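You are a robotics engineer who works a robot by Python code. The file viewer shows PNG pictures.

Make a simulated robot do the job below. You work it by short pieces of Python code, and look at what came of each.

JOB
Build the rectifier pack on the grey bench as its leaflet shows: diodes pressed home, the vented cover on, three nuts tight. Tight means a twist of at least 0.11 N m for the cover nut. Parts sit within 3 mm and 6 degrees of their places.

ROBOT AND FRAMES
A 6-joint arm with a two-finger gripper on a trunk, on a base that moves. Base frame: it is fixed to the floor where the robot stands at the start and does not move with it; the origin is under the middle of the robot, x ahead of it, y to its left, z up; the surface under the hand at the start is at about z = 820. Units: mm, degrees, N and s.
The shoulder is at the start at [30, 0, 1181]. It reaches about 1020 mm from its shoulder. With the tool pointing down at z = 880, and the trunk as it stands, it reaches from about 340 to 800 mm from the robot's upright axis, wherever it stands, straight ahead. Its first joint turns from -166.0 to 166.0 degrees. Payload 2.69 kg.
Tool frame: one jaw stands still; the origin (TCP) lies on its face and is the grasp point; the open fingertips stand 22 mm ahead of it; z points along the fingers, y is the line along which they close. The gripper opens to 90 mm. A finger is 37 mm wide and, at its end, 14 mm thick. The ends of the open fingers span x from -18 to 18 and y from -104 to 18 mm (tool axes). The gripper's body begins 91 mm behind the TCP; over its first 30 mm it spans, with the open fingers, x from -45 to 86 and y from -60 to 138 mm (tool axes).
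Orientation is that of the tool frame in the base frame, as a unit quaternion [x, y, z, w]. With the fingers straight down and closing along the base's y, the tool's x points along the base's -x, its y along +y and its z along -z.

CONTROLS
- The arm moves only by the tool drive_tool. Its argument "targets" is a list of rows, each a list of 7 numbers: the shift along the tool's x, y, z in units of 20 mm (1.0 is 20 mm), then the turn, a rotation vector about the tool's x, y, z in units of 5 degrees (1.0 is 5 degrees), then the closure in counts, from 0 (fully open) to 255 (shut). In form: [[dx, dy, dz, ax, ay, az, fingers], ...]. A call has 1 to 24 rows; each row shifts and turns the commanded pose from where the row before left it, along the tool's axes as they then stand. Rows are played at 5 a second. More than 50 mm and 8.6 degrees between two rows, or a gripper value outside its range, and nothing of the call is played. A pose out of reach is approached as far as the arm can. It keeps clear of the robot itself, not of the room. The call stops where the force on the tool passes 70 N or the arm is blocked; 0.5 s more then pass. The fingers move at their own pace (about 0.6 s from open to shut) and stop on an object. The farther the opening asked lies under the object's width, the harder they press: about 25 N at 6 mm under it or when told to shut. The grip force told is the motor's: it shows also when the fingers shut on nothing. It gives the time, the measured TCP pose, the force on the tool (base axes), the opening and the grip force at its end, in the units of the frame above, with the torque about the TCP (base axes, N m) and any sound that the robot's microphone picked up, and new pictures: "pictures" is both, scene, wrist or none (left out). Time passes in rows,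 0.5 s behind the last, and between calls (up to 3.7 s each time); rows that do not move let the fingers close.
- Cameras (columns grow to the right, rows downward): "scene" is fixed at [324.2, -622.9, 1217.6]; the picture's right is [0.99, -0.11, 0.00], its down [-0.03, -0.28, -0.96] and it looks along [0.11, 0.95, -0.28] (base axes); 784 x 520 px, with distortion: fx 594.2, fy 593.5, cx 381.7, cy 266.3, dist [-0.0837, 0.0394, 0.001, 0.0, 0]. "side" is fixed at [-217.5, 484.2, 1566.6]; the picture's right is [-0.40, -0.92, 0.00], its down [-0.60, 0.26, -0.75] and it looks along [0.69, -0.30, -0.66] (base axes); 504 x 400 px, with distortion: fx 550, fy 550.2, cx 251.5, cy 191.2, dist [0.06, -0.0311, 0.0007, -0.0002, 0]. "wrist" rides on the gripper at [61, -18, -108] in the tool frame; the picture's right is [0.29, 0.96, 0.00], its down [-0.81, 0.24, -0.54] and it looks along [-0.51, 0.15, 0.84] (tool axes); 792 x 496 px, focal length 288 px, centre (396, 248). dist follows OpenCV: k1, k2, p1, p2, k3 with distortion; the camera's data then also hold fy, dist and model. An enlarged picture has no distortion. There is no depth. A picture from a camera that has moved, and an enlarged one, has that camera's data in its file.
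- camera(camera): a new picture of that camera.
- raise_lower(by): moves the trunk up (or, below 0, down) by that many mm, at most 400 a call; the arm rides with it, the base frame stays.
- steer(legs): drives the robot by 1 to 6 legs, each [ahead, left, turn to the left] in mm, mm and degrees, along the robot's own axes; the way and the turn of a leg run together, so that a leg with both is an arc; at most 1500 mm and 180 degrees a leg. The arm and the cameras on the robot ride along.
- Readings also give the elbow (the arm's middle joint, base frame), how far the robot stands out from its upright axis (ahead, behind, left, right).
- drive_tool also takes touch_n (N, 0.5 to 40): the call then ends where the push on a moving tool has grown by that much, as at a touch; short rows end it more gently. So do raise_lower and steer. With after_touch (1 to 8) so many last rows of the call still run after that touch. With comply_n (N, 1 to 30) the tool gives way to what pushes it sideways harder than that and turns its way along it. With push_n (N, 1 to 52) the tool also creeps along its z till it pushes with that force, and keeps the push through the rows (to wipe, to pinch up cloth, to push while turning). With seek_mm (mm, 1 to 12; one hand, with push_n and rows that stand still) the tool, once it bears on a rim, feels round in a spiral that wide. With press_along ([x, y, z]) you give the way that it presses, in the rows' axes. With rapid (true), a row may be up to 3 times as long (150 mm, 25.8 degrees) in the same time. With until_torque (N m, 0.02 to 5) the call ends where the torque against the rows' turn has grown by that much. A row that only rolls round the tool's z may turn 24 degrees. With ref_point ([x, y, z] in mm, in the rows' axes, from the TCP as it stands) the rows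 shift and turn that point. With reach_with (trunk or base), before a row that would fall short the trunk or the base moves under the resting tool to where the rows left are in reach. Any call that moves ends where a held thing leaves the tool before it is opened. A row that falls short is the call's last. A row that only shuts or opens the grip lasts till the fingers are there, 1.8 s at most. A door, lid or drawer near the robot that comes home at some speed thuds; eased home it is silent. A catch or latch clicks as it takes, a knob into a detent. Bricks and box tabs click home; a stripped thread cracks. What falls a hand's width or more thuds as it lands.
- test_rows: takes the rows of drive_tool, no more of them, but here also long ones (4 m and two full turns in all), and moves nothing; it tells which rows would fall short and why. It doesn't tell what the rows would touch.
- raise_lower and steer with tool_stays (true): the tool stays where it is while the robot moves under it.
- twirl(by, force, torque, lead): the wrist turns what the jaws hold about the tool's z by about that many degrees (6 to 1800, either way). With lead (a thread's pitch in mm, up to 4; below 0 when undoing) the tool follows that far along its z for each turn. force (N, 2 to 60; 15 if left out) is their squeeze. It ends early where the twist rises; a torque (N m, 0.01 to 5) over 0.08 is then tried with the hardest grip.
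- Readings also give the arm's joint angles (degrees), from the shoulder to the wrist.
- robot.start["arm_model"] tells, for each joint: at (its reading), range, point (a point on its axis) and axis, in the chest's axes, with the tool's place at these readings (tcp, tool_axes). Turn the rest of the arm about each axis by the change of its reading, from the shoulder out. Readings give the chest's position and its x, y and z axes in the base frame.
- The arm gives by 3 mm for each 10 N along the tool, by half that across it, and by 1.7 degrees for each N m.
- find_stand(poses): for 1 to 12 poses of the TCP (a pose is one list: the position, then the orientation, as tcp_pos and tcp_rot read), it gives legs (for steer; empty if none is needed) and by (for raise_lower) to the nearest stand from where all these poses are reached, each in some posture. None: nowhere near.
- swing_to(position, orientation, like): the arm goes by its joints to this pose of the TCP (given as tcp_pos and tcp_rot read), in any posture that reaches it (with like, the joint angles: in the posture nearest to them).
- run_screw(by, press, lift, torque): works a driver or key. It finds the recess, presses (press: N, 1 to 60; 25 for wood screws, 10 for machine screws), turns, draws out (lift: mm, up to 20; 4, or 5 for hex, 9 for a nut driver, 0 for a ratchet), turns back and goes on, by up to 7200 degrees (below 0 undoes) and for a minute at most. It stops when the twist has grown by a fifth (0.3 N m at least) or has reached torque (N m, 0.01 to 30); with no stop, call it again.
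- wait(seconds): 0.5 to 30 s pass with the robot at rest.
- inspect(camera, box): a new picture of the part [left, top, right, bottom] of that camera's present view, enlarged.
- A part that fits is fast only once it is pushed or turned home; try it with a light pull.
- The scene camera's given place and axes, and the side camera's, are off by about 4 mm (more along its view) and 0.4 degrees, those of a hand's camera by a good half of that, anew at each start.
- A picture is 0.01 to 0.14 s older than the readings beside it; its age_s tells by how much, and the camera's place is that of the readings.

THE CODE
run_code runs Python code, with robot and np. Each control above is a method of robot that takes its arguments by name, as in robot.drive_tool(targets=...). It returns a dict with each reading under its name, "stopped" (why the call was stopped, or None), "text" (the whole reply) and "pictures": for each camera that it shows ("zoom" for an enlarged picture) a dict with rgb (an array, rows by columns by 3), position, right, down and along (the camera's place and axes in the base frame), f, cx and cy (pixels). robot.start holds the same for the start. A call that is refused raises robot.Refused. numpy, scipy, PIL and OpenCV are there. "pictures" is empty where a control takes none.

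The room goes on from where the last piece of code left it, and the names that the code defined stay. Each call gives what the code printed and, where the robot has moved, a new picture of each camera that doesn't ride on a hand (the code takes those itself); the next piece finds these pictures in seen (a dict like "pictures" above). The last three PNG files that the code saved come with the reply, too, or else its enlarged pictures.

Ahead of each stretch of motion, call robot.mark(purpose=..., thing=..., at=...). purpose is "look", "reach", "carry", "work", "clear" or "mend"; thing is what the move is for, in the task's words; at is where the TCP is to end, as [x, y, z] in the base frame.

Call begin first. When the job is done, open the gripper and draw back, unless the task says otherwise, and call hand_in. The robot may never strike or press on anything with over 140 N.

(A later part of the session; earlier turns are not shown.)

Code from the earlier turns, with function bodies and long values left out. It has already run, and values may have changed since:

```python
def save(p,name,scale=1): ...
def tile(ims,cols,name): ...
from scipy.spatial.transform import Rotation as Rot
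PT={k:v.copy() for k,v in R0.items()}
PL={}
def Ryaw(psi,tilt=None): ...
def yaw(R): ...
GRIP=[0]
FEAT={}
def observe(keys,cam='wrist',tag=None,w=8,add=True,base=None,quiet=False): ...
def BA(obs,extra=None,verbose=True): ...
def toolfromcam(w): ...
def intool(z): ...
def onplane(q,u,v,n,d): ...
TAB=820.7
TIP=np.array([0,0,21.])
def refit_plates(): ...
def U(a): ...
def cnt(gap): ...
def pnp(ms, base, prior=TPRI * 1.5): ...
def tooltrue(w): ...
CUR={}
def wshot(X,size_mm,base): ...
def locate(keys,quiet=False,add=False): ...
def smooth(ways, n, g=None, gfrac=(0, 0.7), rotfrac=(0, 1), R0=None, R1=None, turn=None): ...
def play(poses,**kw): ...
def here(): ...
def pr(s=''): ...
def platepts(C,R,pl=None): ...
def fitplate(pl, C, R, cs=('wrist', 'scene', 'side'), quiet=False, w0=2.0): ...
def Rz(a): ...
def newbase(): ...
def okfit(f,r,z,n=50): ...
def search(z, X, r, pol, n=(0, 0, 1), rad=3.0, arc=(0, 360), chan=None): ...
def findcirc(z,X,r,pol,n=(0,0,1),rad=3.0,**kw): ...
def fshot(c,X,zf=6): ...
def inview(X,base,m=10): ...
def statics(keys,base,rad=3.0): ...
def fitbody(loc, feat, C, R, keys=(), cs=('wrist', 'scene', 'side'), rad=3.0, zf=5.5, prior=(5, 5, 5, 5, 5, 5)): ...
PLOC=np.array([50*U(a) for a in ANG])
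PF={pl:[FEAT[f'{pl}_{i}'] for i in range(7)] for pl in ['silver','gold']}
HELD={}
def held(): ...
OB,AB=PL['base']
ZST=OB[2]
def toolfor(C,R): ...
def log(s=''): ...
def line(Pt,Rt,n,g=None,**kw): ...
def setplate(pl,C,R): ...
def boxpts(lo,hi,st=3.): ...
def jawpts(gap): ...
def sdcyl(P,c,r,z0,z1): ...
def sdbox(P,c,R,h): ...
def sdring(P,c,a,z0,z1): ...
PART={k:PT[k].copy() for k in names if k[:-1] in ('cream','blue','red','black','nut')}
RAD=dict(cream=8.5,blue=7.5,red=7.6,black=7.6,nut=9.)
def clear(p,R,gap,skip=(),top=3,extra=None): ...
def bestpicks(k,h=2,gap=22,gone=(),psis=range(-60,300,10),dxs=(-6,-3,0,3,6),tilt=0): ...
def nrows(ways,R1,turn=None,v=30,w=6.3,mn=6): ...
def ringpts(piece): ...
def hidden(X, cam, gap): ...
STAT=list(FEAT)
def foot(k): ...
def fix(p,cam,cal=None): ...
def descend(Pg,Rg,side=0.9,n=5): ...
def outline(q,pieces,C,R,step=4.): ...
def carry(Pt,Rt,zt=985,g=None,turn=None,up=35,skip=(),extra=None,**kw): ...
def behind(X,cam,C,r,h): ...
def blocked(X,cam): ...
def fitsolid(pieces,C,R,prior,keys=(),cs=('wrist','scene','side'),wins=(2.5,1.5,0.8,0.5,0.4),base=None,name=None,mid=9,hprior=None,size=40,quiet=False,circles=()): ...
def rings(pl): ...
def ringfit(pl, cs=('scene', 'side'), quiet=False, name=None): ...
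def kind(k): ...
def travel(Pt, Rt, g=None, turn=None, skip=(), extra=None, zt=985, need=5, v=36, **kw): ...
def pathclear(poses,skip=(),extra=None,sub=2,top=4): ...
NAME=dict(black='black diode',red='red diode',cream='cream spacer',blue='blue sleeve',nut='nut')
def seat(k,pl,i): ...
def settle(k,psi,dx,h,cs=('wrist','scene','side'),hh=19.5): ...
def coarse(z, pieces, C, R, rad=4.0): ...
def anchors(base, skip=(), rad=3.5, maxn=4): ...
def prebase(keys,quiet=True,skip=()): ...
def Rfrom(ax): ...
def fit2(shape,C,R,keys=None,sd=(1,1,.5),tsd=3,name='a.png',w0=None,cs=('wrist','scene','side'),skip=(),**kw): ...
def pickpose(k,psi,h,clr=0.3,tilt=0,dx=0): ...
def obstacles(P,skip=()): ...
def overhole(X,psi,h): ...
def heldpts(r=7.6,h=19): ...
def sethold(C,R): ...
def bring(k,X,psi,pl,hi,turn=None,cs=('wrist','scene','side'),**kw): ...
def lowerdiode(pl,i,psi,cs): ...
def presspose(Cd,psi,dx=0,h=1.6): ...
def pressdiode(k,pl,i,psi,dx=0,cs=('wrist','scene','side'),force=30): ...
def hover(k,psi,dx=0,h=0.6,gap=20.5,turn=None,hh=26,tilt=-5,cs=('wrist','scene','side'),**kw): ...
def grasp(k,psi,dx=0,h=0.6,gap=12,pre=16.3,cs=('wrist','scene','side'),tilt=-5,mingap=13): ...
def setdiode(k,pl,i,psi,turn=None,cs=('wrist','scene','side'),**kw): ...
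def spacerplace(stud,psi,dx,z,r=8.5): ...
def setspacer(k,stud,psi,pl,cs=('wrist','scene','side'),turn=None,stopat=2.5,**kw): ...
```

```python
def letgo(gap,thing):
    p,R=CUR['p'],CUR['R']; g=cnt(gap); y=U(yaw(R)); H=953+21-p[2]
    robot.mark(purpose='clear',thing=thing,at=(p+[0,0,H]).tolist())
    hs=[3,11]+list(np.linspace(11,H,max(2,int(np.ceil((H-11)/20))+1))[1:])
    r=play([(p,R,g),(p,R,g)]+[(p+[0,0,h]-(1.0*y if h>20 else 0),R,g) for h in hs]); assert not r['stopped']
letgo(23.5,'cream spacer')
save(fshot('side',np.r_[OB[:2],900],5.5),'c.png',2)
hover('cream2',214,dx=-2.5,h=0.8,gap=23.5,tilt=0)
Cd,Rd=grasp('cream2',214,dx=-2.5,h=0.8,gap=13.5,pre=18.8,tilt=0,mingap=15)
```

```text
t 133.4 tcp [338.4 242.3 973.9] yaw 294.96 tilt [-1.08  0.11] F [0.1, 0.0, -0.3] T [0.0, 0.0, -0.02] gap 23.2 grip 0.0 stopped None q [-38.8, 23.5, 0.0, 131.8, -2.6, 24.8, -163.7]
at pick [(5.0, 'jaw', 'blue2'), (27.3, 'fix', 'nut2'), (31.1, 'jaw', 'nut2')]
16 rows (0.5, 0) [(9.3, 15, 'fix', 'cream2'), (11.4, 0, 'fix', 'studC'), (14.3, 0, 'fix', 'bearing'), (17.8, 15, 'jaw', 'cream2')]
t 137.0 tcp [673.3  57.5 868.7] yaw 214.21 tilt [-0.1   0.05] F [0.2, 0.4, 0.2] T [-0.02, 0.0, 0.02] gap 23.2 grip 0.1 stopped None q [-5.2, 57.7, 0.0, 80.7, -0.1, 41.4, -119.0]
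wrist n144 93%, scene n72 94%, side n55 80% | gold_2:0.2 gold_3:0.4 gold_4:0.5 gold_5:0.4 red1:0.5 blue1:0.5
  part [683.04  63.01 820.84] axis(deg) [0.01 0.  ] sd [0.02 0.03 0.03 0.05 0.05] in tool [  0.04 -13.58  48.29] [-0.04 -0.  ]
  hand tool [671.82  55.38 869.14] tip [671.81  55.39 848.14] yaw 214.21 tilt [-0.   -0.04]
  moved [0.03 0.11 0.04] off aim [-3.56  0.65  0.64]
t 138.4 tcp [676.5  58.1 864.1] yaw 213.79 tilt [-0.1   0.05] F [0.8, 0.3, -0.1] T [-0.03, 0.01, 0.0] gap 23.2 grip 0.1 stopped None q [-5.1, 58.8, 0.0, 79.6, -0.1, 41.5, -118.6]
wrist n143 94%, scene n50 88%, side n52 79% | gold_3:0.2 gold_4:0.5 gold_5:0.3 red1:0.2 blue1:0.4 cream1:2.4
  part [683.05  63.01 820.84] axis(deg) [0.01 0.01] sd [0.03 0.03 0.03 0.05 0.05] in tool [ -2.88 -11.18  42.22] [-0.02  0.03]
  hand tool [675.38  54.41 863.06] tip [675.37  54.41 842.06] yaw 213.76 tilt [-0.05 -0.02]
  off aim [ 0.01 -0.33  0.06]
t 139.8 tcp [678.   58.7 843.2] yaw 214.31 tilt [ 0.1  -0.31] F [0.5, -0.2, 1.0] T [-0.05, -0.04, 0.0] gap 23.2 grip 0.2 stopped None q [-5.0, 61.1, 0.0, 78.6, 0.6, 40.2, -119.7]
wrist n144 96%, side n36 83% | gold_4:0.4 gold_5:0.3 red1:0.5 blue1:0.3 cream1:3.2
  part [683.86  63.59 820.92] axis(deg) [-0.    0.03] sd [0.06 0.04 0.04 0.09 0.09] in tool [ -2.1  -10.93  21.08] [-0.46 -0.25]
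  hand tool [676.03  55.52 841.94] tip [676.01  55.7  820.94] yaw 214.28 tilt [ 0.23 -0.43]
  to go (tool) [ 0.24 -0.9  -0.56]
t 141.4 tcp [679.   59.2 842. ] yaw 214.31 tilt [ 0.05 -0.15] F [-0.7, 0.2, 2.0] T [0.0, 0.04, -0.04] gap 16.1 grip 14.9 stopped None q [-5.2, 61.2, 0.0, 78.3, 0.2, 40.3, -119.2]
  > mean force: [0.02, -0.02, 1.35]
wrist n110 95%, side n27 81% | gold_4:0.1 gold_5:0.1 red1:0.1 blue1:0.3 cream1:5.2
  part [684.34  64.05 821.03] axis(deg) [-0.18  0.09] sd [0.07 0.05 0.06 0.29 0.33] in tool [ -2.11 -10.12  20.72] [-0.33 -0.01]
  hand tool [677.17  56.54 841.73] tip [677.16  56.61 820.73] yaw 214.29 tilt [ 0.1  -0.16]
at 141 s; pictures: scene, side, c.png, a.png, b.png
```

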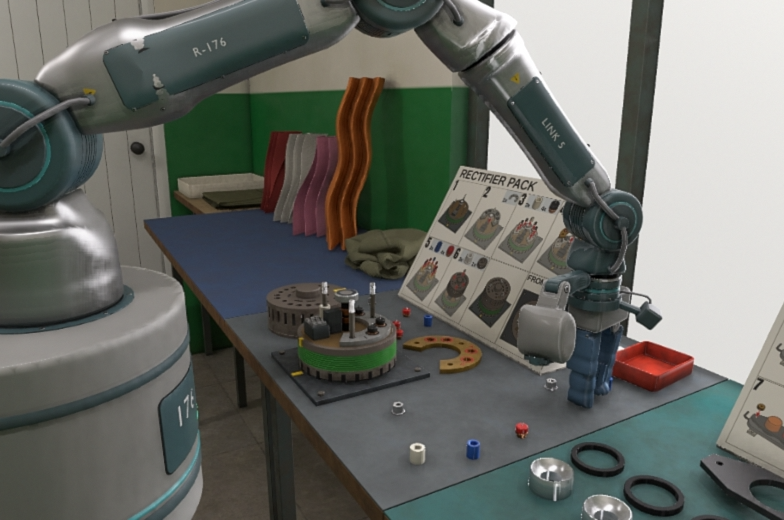

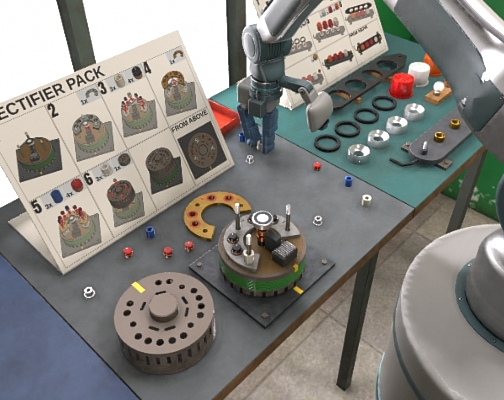

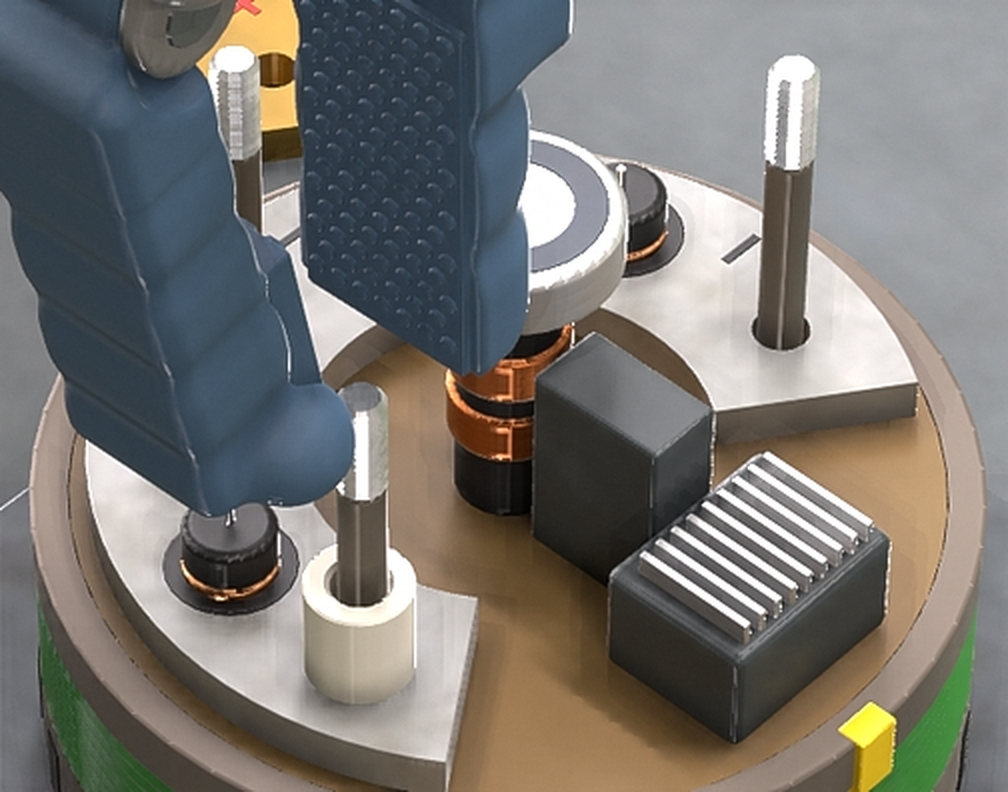

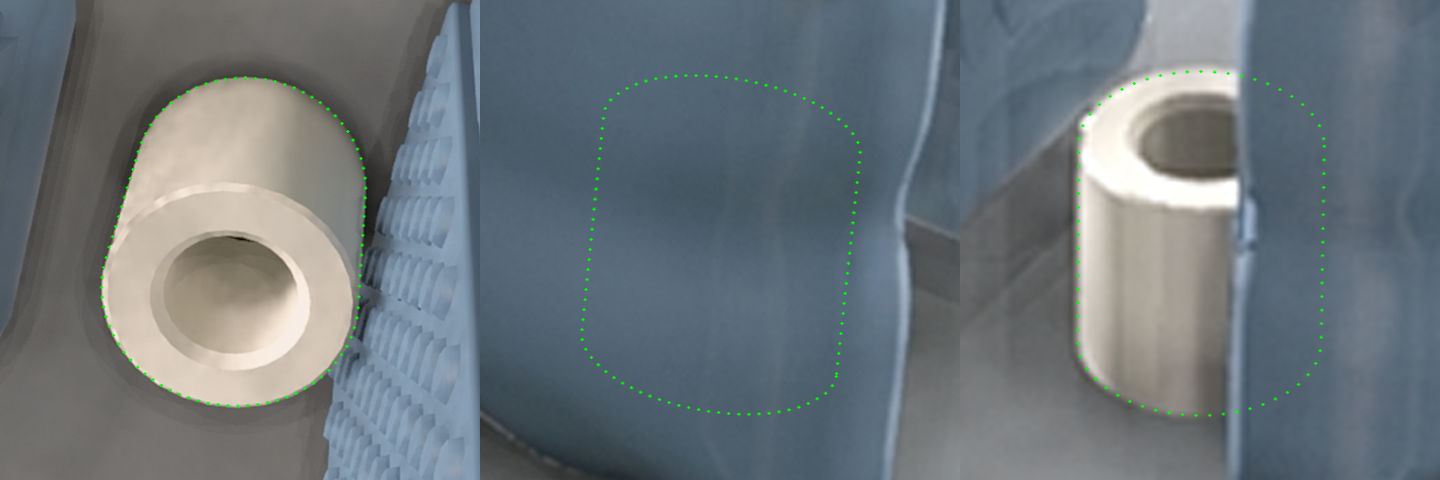

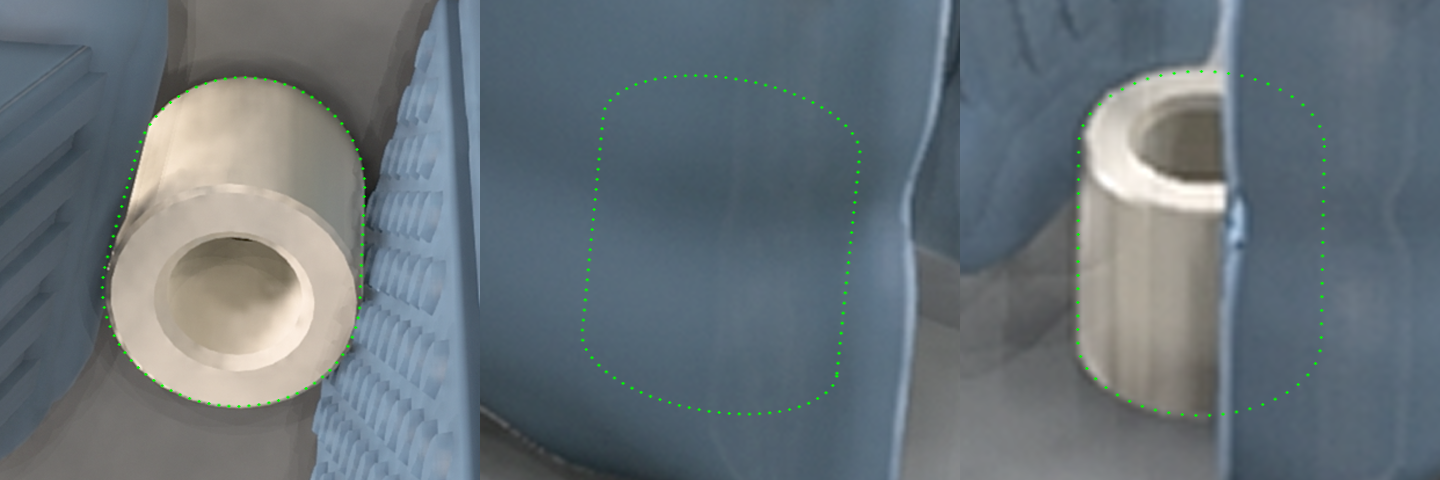

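```python
Cd,Rd=setspacer('cream2','A',214,'silver')
assert Cd[2]-PL['silver'][0][2]<5
letgo(23.5,'cream spacer')
def descend(Pg,Rg,side=0.9,n=5):
    p,R=CUR['p'],CUR['R']; H=p[2]-Pg[2]; out=[]; y=U(yaw(Rg))
    for i,(f,sd_) in enumerate(zip([.12,.38,.66,.87,.97,1.0],[1,1,1,.7,.45,.3])):
        a=min(1,(i+1)/2); q=np.r_[p[:2]+(Pg[:2]+side*sd_*y[:2]-p[:2])*a,p[2]-H*f]
        out.append((q,R@Rot.from_rotvec(Rot.from_matrix(R.T@Rg).as_rotvec()*a).as_matrix(),GRIP[0]))
    return out
hover('cream1',98,dx=0,h=0.8,gap=23.5,tilt=0)
Cd,Rd=grasp('cream1',98,dx=0,h=0.8,gap=13.5,pre=18.8,tilt=0,mingap=15)
```

```text
at bottom [(1.6, 'fix', 'bearing'), (2.0, 'fix', 'black2'), (4.2, 'fix', 'black4')]
at place [(5.2, 'fix', 'studA'), (5.4, 'fix', 'bearing'), (10.0, 'jaw', 'studA')]
15 rows (0.5, 0) [(8.3, 14, 'held', 'studA'), (8.5, 14, 'fix', 'studA'), (12.0, 14, 'fix', 'bearing'), (15.1, 0, 'jaw', 'blue2')]
t 144.8 tcp [402.4 232.2 973.7] yaw 213.79 tilt [0. 0.] F [-0.5, 0.8, 0.0] T [0.01, 0.01, -0.01] gap 16.1 grip 14.4 stopped None q [-31.9, 27.5, 0.0, 124.0, -0.1, 28.5, -91.7]
wrist n104 97%, scene n30 100%, side n33 88%, ring n6 100%, ring n72 100%, ring n58 100%, ring n38 100% | silver_4:0.2 silver_5:0.2 gold_0:1.5 gold_1:1.8 gold_2:1.5 bearing:0.3 cov0:0.4 cov3:0.8 cov6:0.6
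  part [408.45 237.5  951.93] axis(deg) [-0.51  0.62] sd [0.04 0.04 0.05 0.25 0.24] in tool [ -2.17 -10.09  21.  ] [-0.78  0.18]
  hand tool [401.28 230.12 972.94] tip [401.26 230.09 951.94] yaw 213.69 tilt [-0.09  0.02]
  error [0.85 2.36 4.77]
t 145.8 tcp [402.3 229.7 971.3] yaw 214.21 tilt [-0.26  0.01] F [0.2, -0.5, -0.9] T [-0.02, 0.02, -0.03] gap 16.1 grip 14.2 stopped None q [-31.7, 27.6, 0.0, 124.2, -0.1, 28.3, -92.4]
wrist n104 95%, scene n32 100%, side n34 68%, ring n9 100%, ring n72 100%, ring n57 100%, ring n32 100% | silver_4:0.2 silver_5:0.2 gold_0:1.4 gold_1:1.2 gold_2:1.1 bearing:0.3 cov0:0.5 cov3:0.7 cov6:0.5
  part [407.82 235.27 950.52] axis(deg) [-0.71  0.48] sd [0.04 0.04 0.05 0.24 0.22] in tool [ -2.14 -10.11  20.95] [-0.79  0.53]
  hand tool [400.72 227.85 971.5 ] tip [400.66 227.81 950.5 ] yaw 214.22 tilt [-0.21  0.  ]
  error [0.22 0.13 3.36]
t 149.7 tcp [402.2 229.5 915.2] yaw 214.21 tilt [-0.26  0.01] F [0.0, -0.5, -0.9] T [0.03, -0.01, 0.0] gap 16.1 grip 14.2 stopped None q [-31.7, 34.9, 0.0, 124.3, -0.1, 20.8, -92.4]
wrist n98 94%, scene n33 97%, side n33 76%, ring n61 100%, ring n51 100%, ring n30 100% | silver_4:0.3 silver_5:0.3 gold_0:1.7 gold_1:0.5 gold_2:0.8 cov0:0.4 cov3:0.4 cov6:0.5
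  part [407.4  234.76 894.02] axis(deg) [-1.15  0.25] sd [0.04 0.03 0.05 0.23 0.24] in tool [ -2.12 -10.19  20.87] [-0.86  1.05]
  hand tool [400.23 227.34 914.93] tip [400.16 227.29 893.93] yaw 214.19 tilt [-0.24 -0.01]
  above plate [-0.2  -0.38  3.47]
t 152.3 tcp [402.5 230.3 972. ] yaw 213.95 tilt [-0.2   0.11] F [0.7, 0.5, 0.4] T [-0.01, 0.01, 0.03] gap 22.3 grip 0.1 stopped None q [-31.8, 27.5, 0.0, 123.9, -0.2, 28.8, -91.9]
at pick [(36.7, 'jaw', 'blue1'), (42.2, 'fix', 'blue1'), (62.3, 'body', 'studB')]
22 rows (0.5, 0) [(9.3, 21, 'fix', 'cream1'), (9.9, 0, 'fix', 'studA'), (13.6, 0, 'fix', 'bearing'), (17.8, 21, 'jaw', 'cream1')]
t 157.0 tcp [431.4 -39.4 868.3] yaw 97.57 tilt [0.09 0.35] F [-0.4, -0.9, 0.3] T [0.02, 0.01, 0.02] gap 22.3 grip 0.0 stopped None q [5.5, 39.7, 0.0, 129.2, -0.5, 11.1, -12.5]
wrist n145 98%, scene n80 100%, side n42 71% | gold_0:0.8 gold_1:0.7 gold_2:0.2 gold_3:0.7 gold_4:0.4 gold_5:0.2 gold_6:0.7
  part [431.52 -50.19 820.75] axis(deg) [0.01 0.  ] sd [0.02 0.04 0.03 0.05 0.05] in tool [  0.68 -11.4   47.04] [ 0.17 -0.03]
  hand tool [430.82 -38.75 867.78] tip [430.76 -38.77 846.78] yaw 97.60 tilt [0.03 0.18]
  moved [-0.21 -0.14 -0.06] off aim [ 0.61  0.51 -0.72]
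t 158.4 tcp [431.1 -39.7 843.4] yaw 98.15 tilt [ 0.24 -0.21] F [-0.8, 0.7, 0.6] T [-0.02, 0.0, 0.0] gap 22.3 grip 0.1 stopped None q [5.6, 43.4, 0.0, 128.7, -0.8, 7.4, -12.9]
wrist n146 95%, side n23 100% | gold_0:0.2 gold_6:0.3 blue1:0.8 red1:0.9
  part [431.64 -50.27 820.8 ] axis(deg) [0.04 0.03] sd [0.09 0.07 0.05 0.08 0.1 ] in tool [  0.52 -10.96  22.11] [-0.33 -0.1 ]
  hand tool [430.49 -39.32 842.89] tip [430.6  -39.35 821.89] yaw 98.14 tilt [ 0.13 -0.29]
  to go (tool) [ 0.41 -0.89  0.39]
t 159.6 tcp [429.7 -40.8 842.5] yaw 98.02 tilt [0.11 0.12] F [-0.6, 0.8, 0.3] T [0.01, 0.0, -0.02] gap 15.9 grip 13.8 stopped None q [5.8, 43.5, 0.0, 128.6, -0.5, 7.7, -13.4]
  > mean force: [0.07, -0.01, 0.17]
wrist n97 99%, side n16 100% | gold_0:0.4 gold_6:0.1 blue1:0.6 red1:2.3
  part [431.47 -50.67 820.86] axis(deg) [0.27 0.91] sd [0.13 0.08 0.09 0.25 0.38] in tool [ 0.13 -9.96 21.79] [-0.57  0.79]
  hand tool [430.12 -40.77 842.64] tip [430.18 -40.79 821.64] yaw 98.18 tilt [ 0.07 -0.17]
at 160 s; pictures: scene, side, a.png, b.png
```

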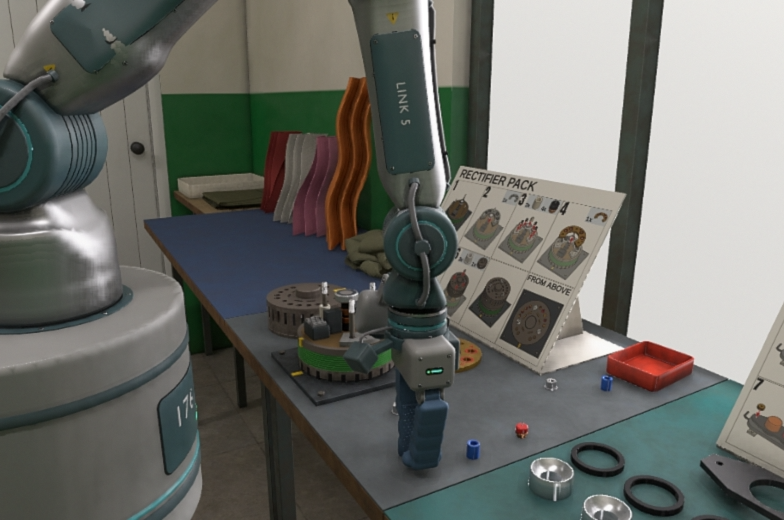

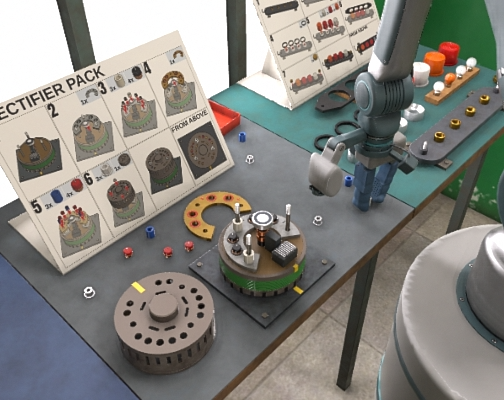

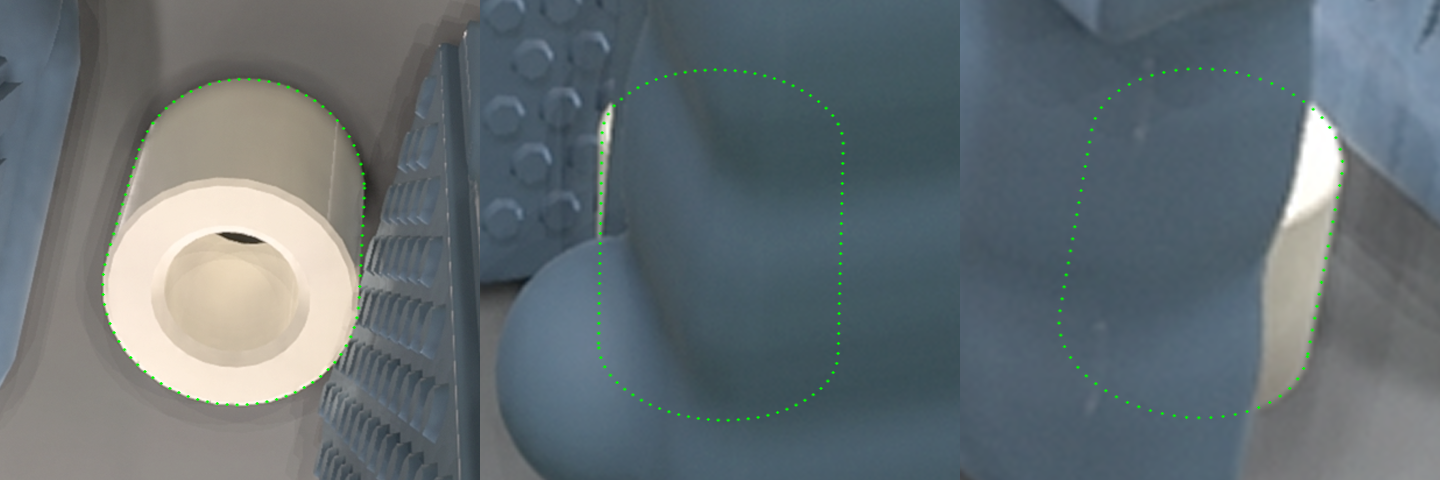

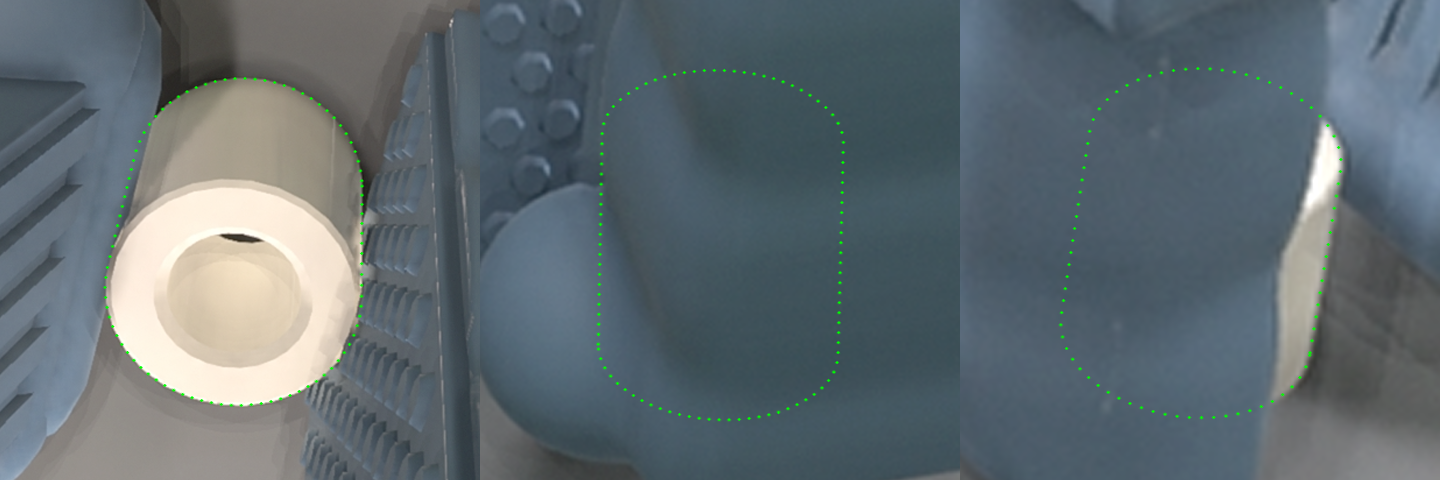

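```python
Cd,Rd=setspacer('cream1','B',98,'silver')
assert Cd[2]-PL['silver'][0][2]<5
letgo(23.5,'cream spacer')
tile([fshot('scene',np.r_[OB[:2],905],6),fshot('side',np.r_[OB[:2],900],5.5)],2,'c.png')
def platepick(pl,a,r=27.0,h=0.3,tilt=-4.5):
    C=PL[pl][0]; R=Ryaw(a+180,(tilt,0,0)); T=C+r*U(a); T[2]=TAB+h; return T-R@TIP,R
for a in range(-45,100,10): print(a,clear(*platepick('gold',a),43,('gold',),3))
```

```text
at bottom [(3.3, 'fix', 'bearing'), (5.5, 'fix', 'brush'), (5.6, 'fix', 'black1')]
at place [(5.1, 'fix', 'studB'), (6.8, 'fix', 'bearing'), (11.0, 'jaw', 'studB')]
11 rows (0.5, 0) [(8.3, 10, 'held', 'studB'), (9.4, 10, 'fix', 'studB'), (13.5, 10, 'fix', 'bearing'), (16.7, 10, 'jaw', 'studB')]
t 162.9 tcp [370.8 166.8 976.1] yaw 98.02 tilt [-0.81  0.06] F [0.2, 0.3, -0.8] T [-0.01, 0.01, 0.01] gap 15.9 grip 13.9 stopped None q [-25.8, 22.1, 0.0, 134.2, 2.0, 23.3, 15.8]
wrist n87 94%, scene n11 91%, side n24 92%, ring n50 100%, ring n14 100%, ring n34 100% | gold_4:0.1 gold_5:0.4 gold_6:0.6 bearing:0.2 cov0:0.3 cov3:0.6 cov6:0.4
  part [372.64 159.05 953.47] axis(deg) [1.11 0.04] sd [0.05 0.06 0.05 0.27 0.3 ] in tool [-0.07 -9.87 22.28] [-1.15  0.69]
  hand tool [371.21 168.5  975.88] tip [371.19 168.8  954.89] yaw 98.10 tilt [-0.82 -0.04]
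  error [1.56 1.13 6.31]
t 163.7 tcp [368.7 167.5 971.9] yaw 98.02 tilt [-0.69  0.07] F [-0.1, -0.5, 0.0] T [-0.03, 0.01, -0.03] gap 15.9 grip 14.2 stopped None q [-25.8, 22.4, 0.0, 134.6, 2.0, 22.6, 15.8]
wrist n87 97%, scene n9 56%, side n28 71%, ring n50 100%, ring n12 100%, ring n32 100% | gold_4:0.4 gold_5:0.6 gold_6:0.8 bearing:0.4 cov0:0.2 cov3:0.8 cov6:0.5
  part [370.98 158.01 950.34] axis(deg) [1.04 0.2 ] sd [0.05 0.06 0.06 0.25 0.28] in tool [-0.08 -9.9  22.25] [-1.08  0.85]
  hand tool [369.54 167.5  972.73] tip [369.51 167.79 951.73] yaw 98.09 tilt [-0.79 -0.03]
  error [-0.1   0.09  3.18]
t 167.4 tcp [369.8 167.1 916.8] yaw 97.57 tilt [-0.8  -0.05] F [0.4, 0.4, -1.2] T [0.01, -0.02, 0.0] gap 15.9 grip 14.0 stopped None q [-25.7, 31.1, 0.0, 134.7, 3.1, 13.8, 15.1]
wrist n87 89%, side n27 96%, ring n38 100%, ring n35 100% | gold_4:0.2 gold_5:0.8 gold_6:1.1 cov0:0.4 red3:1.2 blue1:0.4
  part [370.82 157.4  892.9 ] axis(deg) [0.55 0.2 ] sd [0.06 0.05 0.13 0.25 0.31] in tool [ 0.1  -9.95 21.84] [-0.56  0.9 ]
  hand tool [369.65 166.98 914.87] tip [369.61 167.26 893.88] yaw 97.57 tilt [-0.77  0.01]
  above plate [-0.26 -0.53  2.34]
t 169.9 tcp [369.2 165.  974. ] yaw 97.57 tilt [-0.8  -0.05] F [-0.2, 0.3, -0.4] T [0.02, 0.0, 0.04] gap 22.7 grip 0.0 stopped None q [-25.4, 22.2, 0.0, 134.6, 1.9, 22.9, 16.1]
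-45 [(26.0, 'body', 'studA'), (30.4, 'jaw', 'leaflet'), (39.9, 'body', 'cream2')]
-35 [(11.1, 'body', 'studA'), (18.2, 'jaw', 'leaflet'), (35.0, 'body', 'cream2')]
-25 [(-1.6, 'body', 'studA'), (6.5, 'jaw', 'leaflet'), (30.0, 'body', 'bearing')]
-15 [(-1.9, 'jaw', 'leaflet'), (0.5, 'body', 'studA'), (23.7, 'body', 'bearing')]
-5 [(-3.8, 'jaw', 'leaflet'), (3.4, 'body', 'studA'), (28.5, 'body', 'bearing')]
5 [(-4.0, 'jaw', 'leaflet'), (3.0, 'body', 'studA'), (32.8, 'body', 'bearing')]
15 [(-4.0, 'jaw', 'leaflet'), (-0.7, 'body', 'studA'), (32.4, 'body', 'bearing')]
25 [(-4.0, 'jaw', 'leaflet'), (0.0, 'body', 'studA'), (27.6, 'body', 'bearing')]
35 [(-4.0, 'jaw', 'leaflet'), (16.0, 'body', 'studA'), (23.9, 'body', 'bearing')]
45 [(-4.0, 'jaw', 'leaflet'), (30.2, 'body', 'studA'), (31.7, 'body', 'bearing')]
55 [(-3.8, 'jaw', 'leaflet'), (27.5, 'body', 'leaflet'), (41.7, 'body', 'black4')]
65 [(1.4, 'jaw', 'leaflet'), (24.3, 'body', 'leaflet'), (36.0, 'jaw', 'blue3')]
75 [(11.3, 'jaw', 'leaflet'), (24.0, 'body', 'leaflet'), (26.8, 'jaw', 'blue3')]
85 [(23.8, 'jaw', 'leaflet'), (26.9, 'body', 'leaflet'), (26.9, 'jaw', 'blue3')]
95 [(19.4, 'jaw', 'red2'), (26.1, 'jaw', 'blue3'), (30.5, 'jaw', 'red3')]
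at 170 s; pictures: scene, side, a.png, b.png, c.png
```

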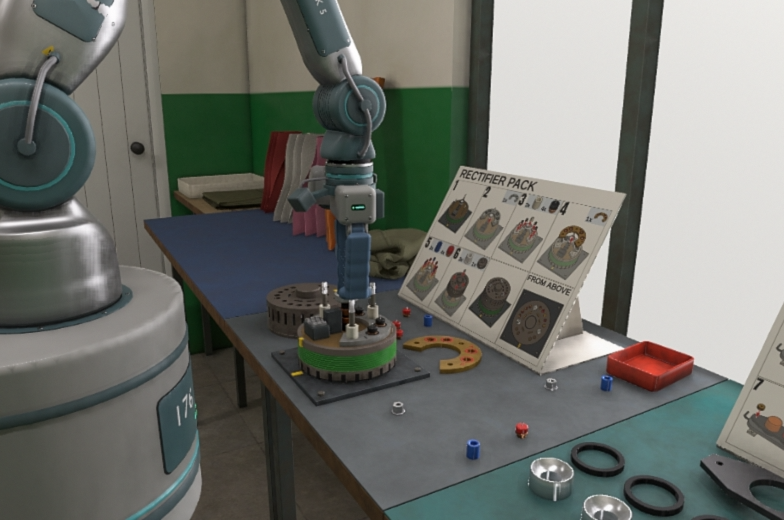

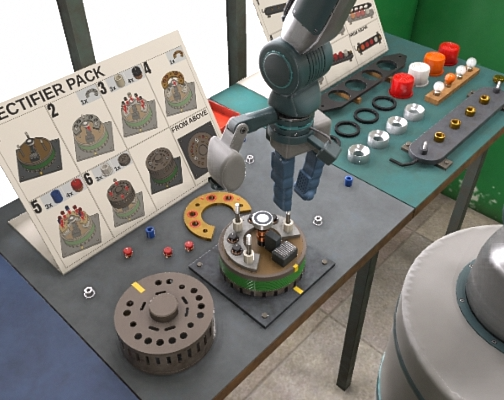

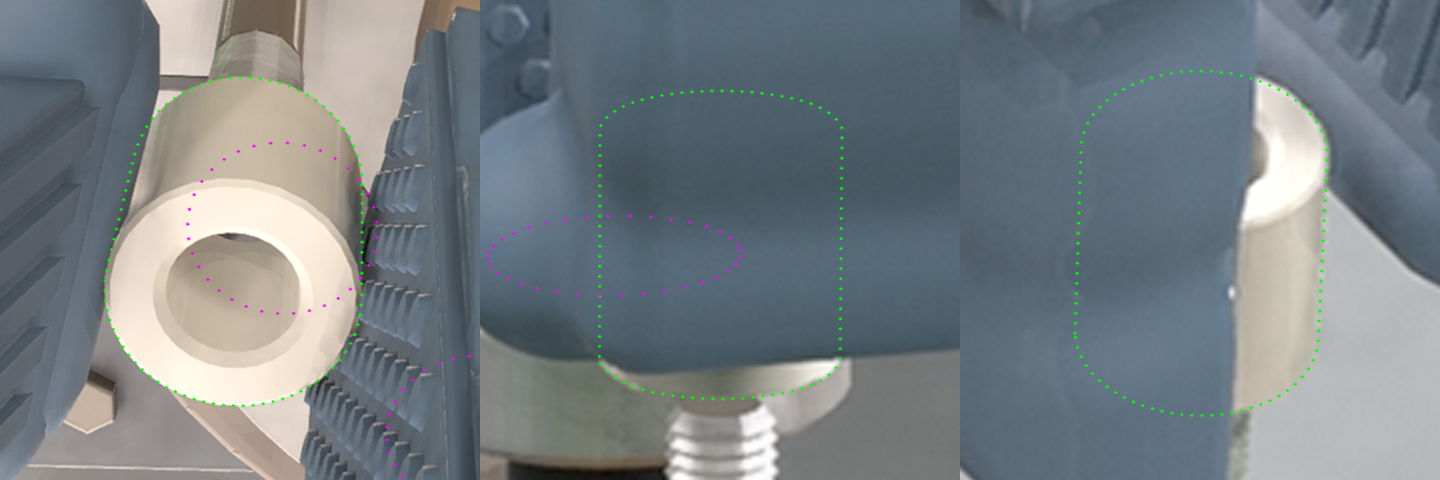

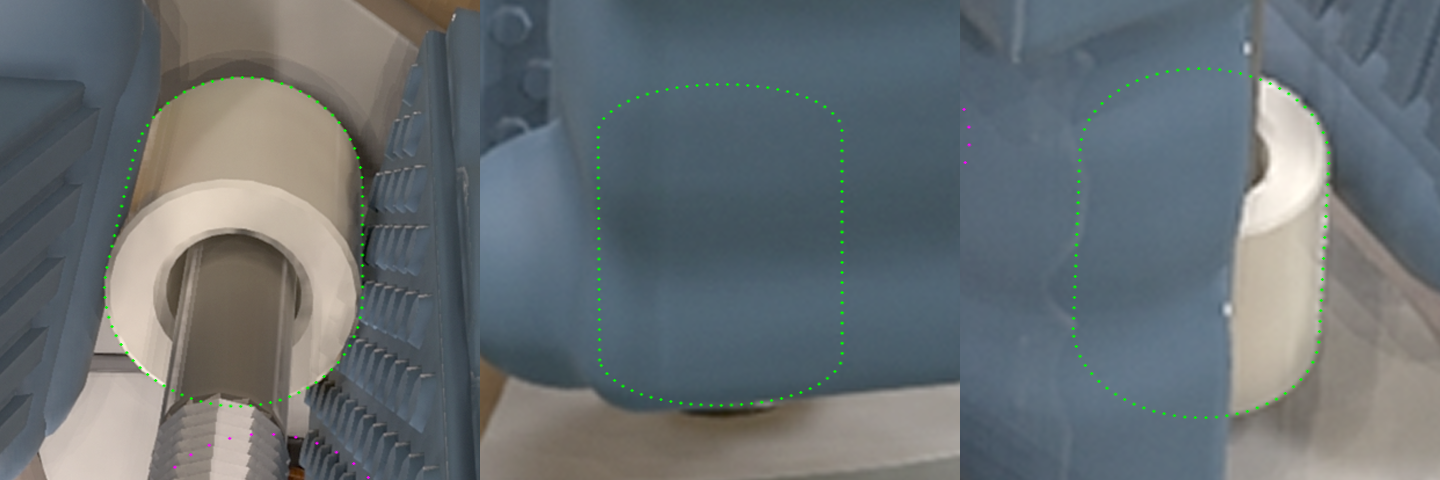

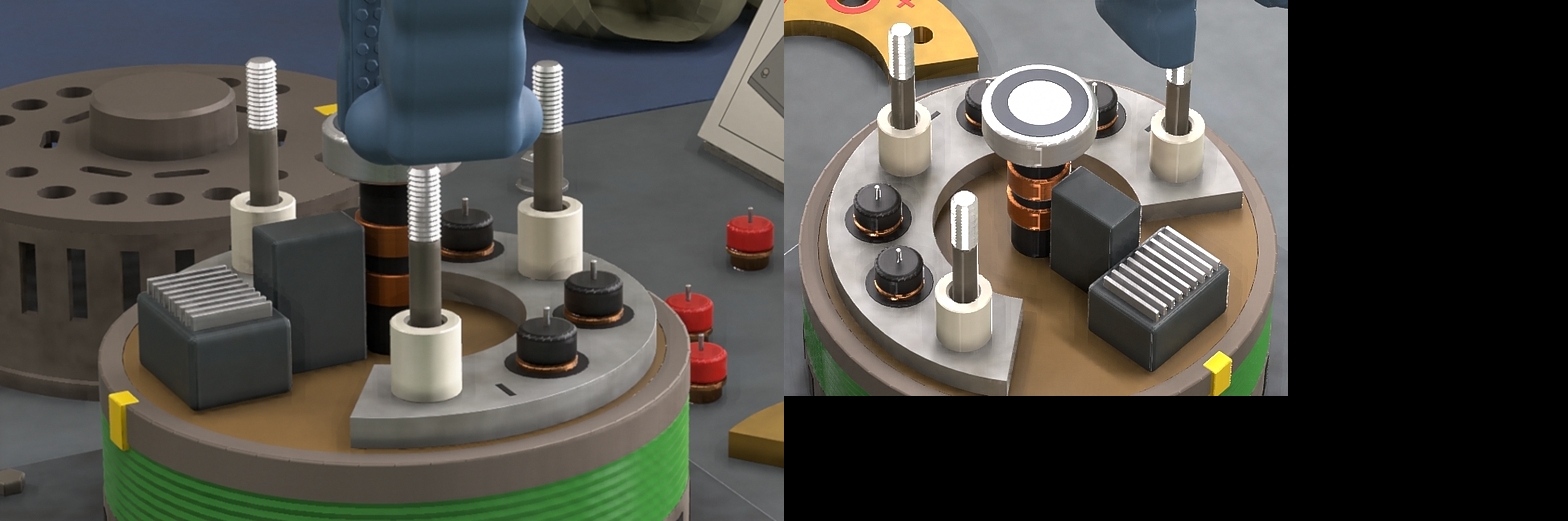

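```python
Pg,Rg=platepick('gold',-35,r=26.6,h=0.2)
poses=travel(Pg+[0,0,22],Rg,g=cnt(44),v=29)
robot.mark(purpose='reach',thing='gold plate',at=Pg.tolist()); r=play(poses)
b=prebase(STAT,False); pr(); print('off aim',CUR['p']-Pg-[0,0,22])
if np.hypot(*(Pg-CUR['p'])[:2])>1.8:
    r=line(Pg+[0,0,13],Rg,3); b=prebase(STAT); print('off aim',CUR['p']-Pg-[0,0,13])
H=CUR['p'][2]-Pg[2]
r=play([(Pg+[0,0,h],Rg,GRIP[0]) for h in [H-2]+[v for v in (14,9) if v<H-4]+[5.5,3,1.5,0.7,0,-0.7,-1.4,-2]],touch_n=2.5)
b=prebase(STAT,False); pr(); print('off aim',CUR['p']-Pg); save(b,'a.png')
```

```text
10 rows (0.5, 0) [(10.5, 0, 'fix', 'studB'), (14.2, 9, 'fix', 'gold'), (15.4, 0, 'fix', 'bearing'), (18.3, 9, 'jaw', 'gold')]
t 172.5 tcp [538.6 215.3 863.5] yaw 145.07 tilt [-4.41  0.28] F [-1.0, -0.2, 0.2] T [-0.01, 0.0, -0.01] gap 42.7 grip 0.0 stopped None q [-21.5, 50.7, 0.0, 99.5, 6.6, 32.4, -39.4]
['gold_0', 'gold_4', 'gold_5', 'gold_6', 'red2', 'red3'] [ 1.03 -0.2   0.22  0.01 -0.04  0.01] [0.19 0.24 0.12 0.08 0.06 0.04] [[0.5, 1.0], [0.7, 0.2], [0.3, -0.1], [-1.1, -0.4], [-0.1, -0.3], [-0.4, 0.0]]
 tool [538.18 215.34 862.73] tip [536.86 216.24 841.79] yaw 145.09 tilt [-4.37  0.05]
off aim [-1.49 -0.65 -1.1 ]
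t 175.4 tcp [540.1 215.8 841.7] yaw 145.07 tilt [-4.36  0.18] F [0.4, -0.1, 1.3] T [0.02, 0.01, 0.03] gap 42.7 grip 0.1 stopped stopped in row 11: the force on the tool changed by as much as was asked; the commanded pose now lies on the row's line, as far along as the tool got q [-21.4, 53.2, 0.0, 98.4, 7.0, 30.9, -39.7]
  > stopped in row 11: the force on the tool changed by as much as was asked; the commanded pose now lies on the row's line, as far along as the tool got
['gold_0', 'gold_4', 'gold_5', 'gold_6', 'red2', 'red3'] [ 1.86 -0.79  0.84 -0.06 -0.55  0.24] [0.21 0.26 0.18 0.1  0.07 0.04] [[4.3, 1.6], [1.7, 0.2], [0.5, 0.1], [-2.1, -0.9], [-2.3, -0.4], [-0.2, 0.2]]
 tool [538.72 215.98 841.77] tip [537.52 216.87 820.82] yaw 144.64 tilt [-4.11 -0.08]
off aim [-0.95 -0.01 -0.07]
at 175 s; pictures: scene, side, a.png
```

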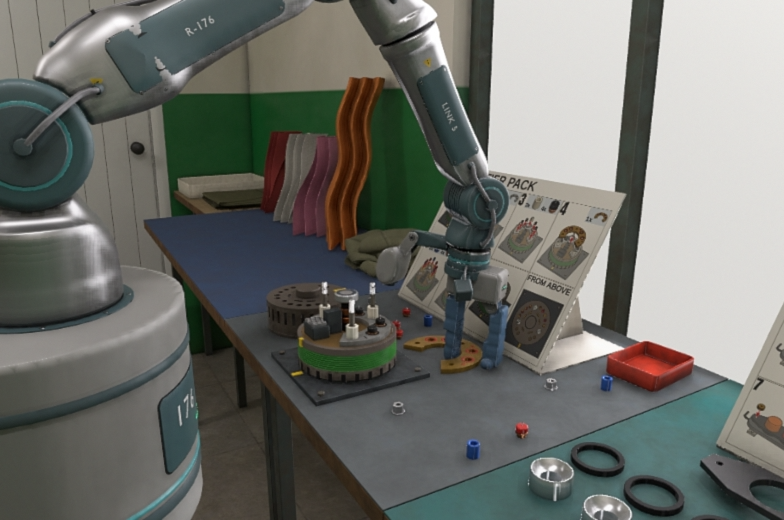

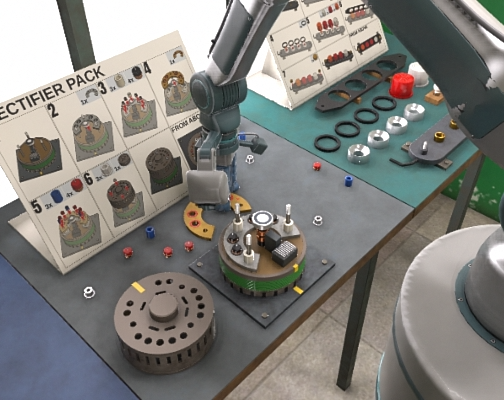

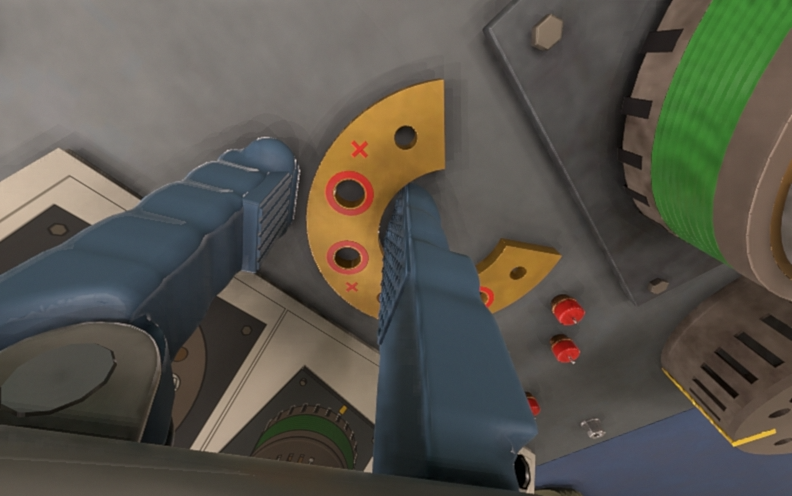

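```python
p,R=CUR['p'],CUR['R']; u=np.array([0,0,0.2])
r=play([(p+u,R,cnt(38.5))]*2+[(p+u,R,cnt(28))]*3)
STAT=[k for k in FEAT if not k.startswith('gold')]
Cg,Rg_=fitbody(PLOC,PF['gold'],PL['gold'][0],Rz(PL['gold'][1]),STAT,rad=4); Cg,Rg_=fitbody(PLOC,PF['gold'],Cg,Rg_,STAT,rad=1.5); sethold(Cg,Rg_); print(HELD['c'])
assert r['finger_gap']>35 and r['grasp_force']>18
p,R=CUR['p'],CUR['R']
robot.mark(purpose='carry',thing='gold plate',at=[390,192,962])
r=play([(p+[0,0,h],R,GRIP[0]) for h in (2,7,16,28,39,45)])
Cg,Rg_=fitbody(PLOC,PF['gold'],*held(),STAT); sethold(Cg,Rg_); print(HELD['c'])
save(fshot('scene',Cg,5),'a.png')
```

```text
t 176.9 tcp [539.6 215.5 841.7] yaw 144.98 tilt [-4.77 -0.03] F [0.5, 0.3, 0.8] T [0.02, 0.08, -0.02] gap 35.6 grip 21.8 stopped None q [-21.2, 53.1, 0.0, 98.6, 7.9, 30.8, -40.7]
  > mean force: [0.06, -0.1, 0.09]
wr0:0.1 wr4:0.2 wr5:0.1 wr6:0.2 sc0:0.7 sc1:0.6 sc3:1.1 sc4:1.2 sc5:1.1 sc6:0.4 si0:0.5 si1:0.5 si2:0.6 si3:0.5 si6:0.5
  centre [516.63 233.32 828.56] angle 33.28 normal(deg) [ 0.02 -0.02] sd [0.08 0.07 0.06 0.08 0.09 0.07]
  hand tool [539.46 215.59 842.04] tip [538.06 216.65 821.11] yaw 145.09 tilt [-4.8  -0.19]
  reading corr [-0.32  0.23 -0.29 -0.01  0.    0.01] sd [0.23 0.25 0.18]
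wr0:0.1 wr5:0.2 wr6:0.1 sc0:0.7 sc1:0.7 sc3:1.1 sc4:1.1 sc5:0.9 sc6:0.4 si0:0.5 si1:0.5 si2:0.5 si3:0.5 si6:0.5
  centre [516.62 233.32 828.56] angle 33.28 normal(deg) [ 0.02 -0.02] sd [0.08 0.07 0.06 0.08 0.1  0.07]
  hand tool [539.46 215.6  842.03] tip [538.06 216.66 821.11] yaw 145.09 tilt [-4.79 -0.19]
  reading corr [-0.31  0.22 -0.28 -0.01  0.    0.01] sd [0.24 0.25 0.22]
[-1.41 27.64 15.84]
t 178.5 tcp [540.  216.3 887.2] yaw 145.24 tilt [-4.51 -0.03] F [-0.9, 0.5, -1.7] T [-0.05, -0.03, 0.02] gap 35.6 grip 22.2 stopped None q [-21.3, 47.9, 0.0, 99.9, 6.9, 34.7, -39.5]
wr0:0.2 wr6:0.2 sc0:0.5 sc1:1.1 sc3:0.2 sc4:0.9 sc5:1.0 sc6:0.6 si0:0.3 si1:0.3 si2:0.3 si3:0.6 si6:0.9 cov0:0.1 cov6:0.0
  centre [517.11 233.28 874.54] angle 33.23 normal(deg) [-0.08  0.11] sd [0.07 0.06 0.06 0.08 0.1  0.06]
  hand tool [539.9  215.59 888.1 ] tip [538.57 216.61 867.17] yaw 145.04 tilt [-4.59 -0.19]
  reading corr [-0.31  0.14  1.52  0.01 -0.08 -0.04] sd [0.17 0.2  0.26]
[-1.39 27.64 15.83]
at 179 s; pictures: scene, side, a.png
```

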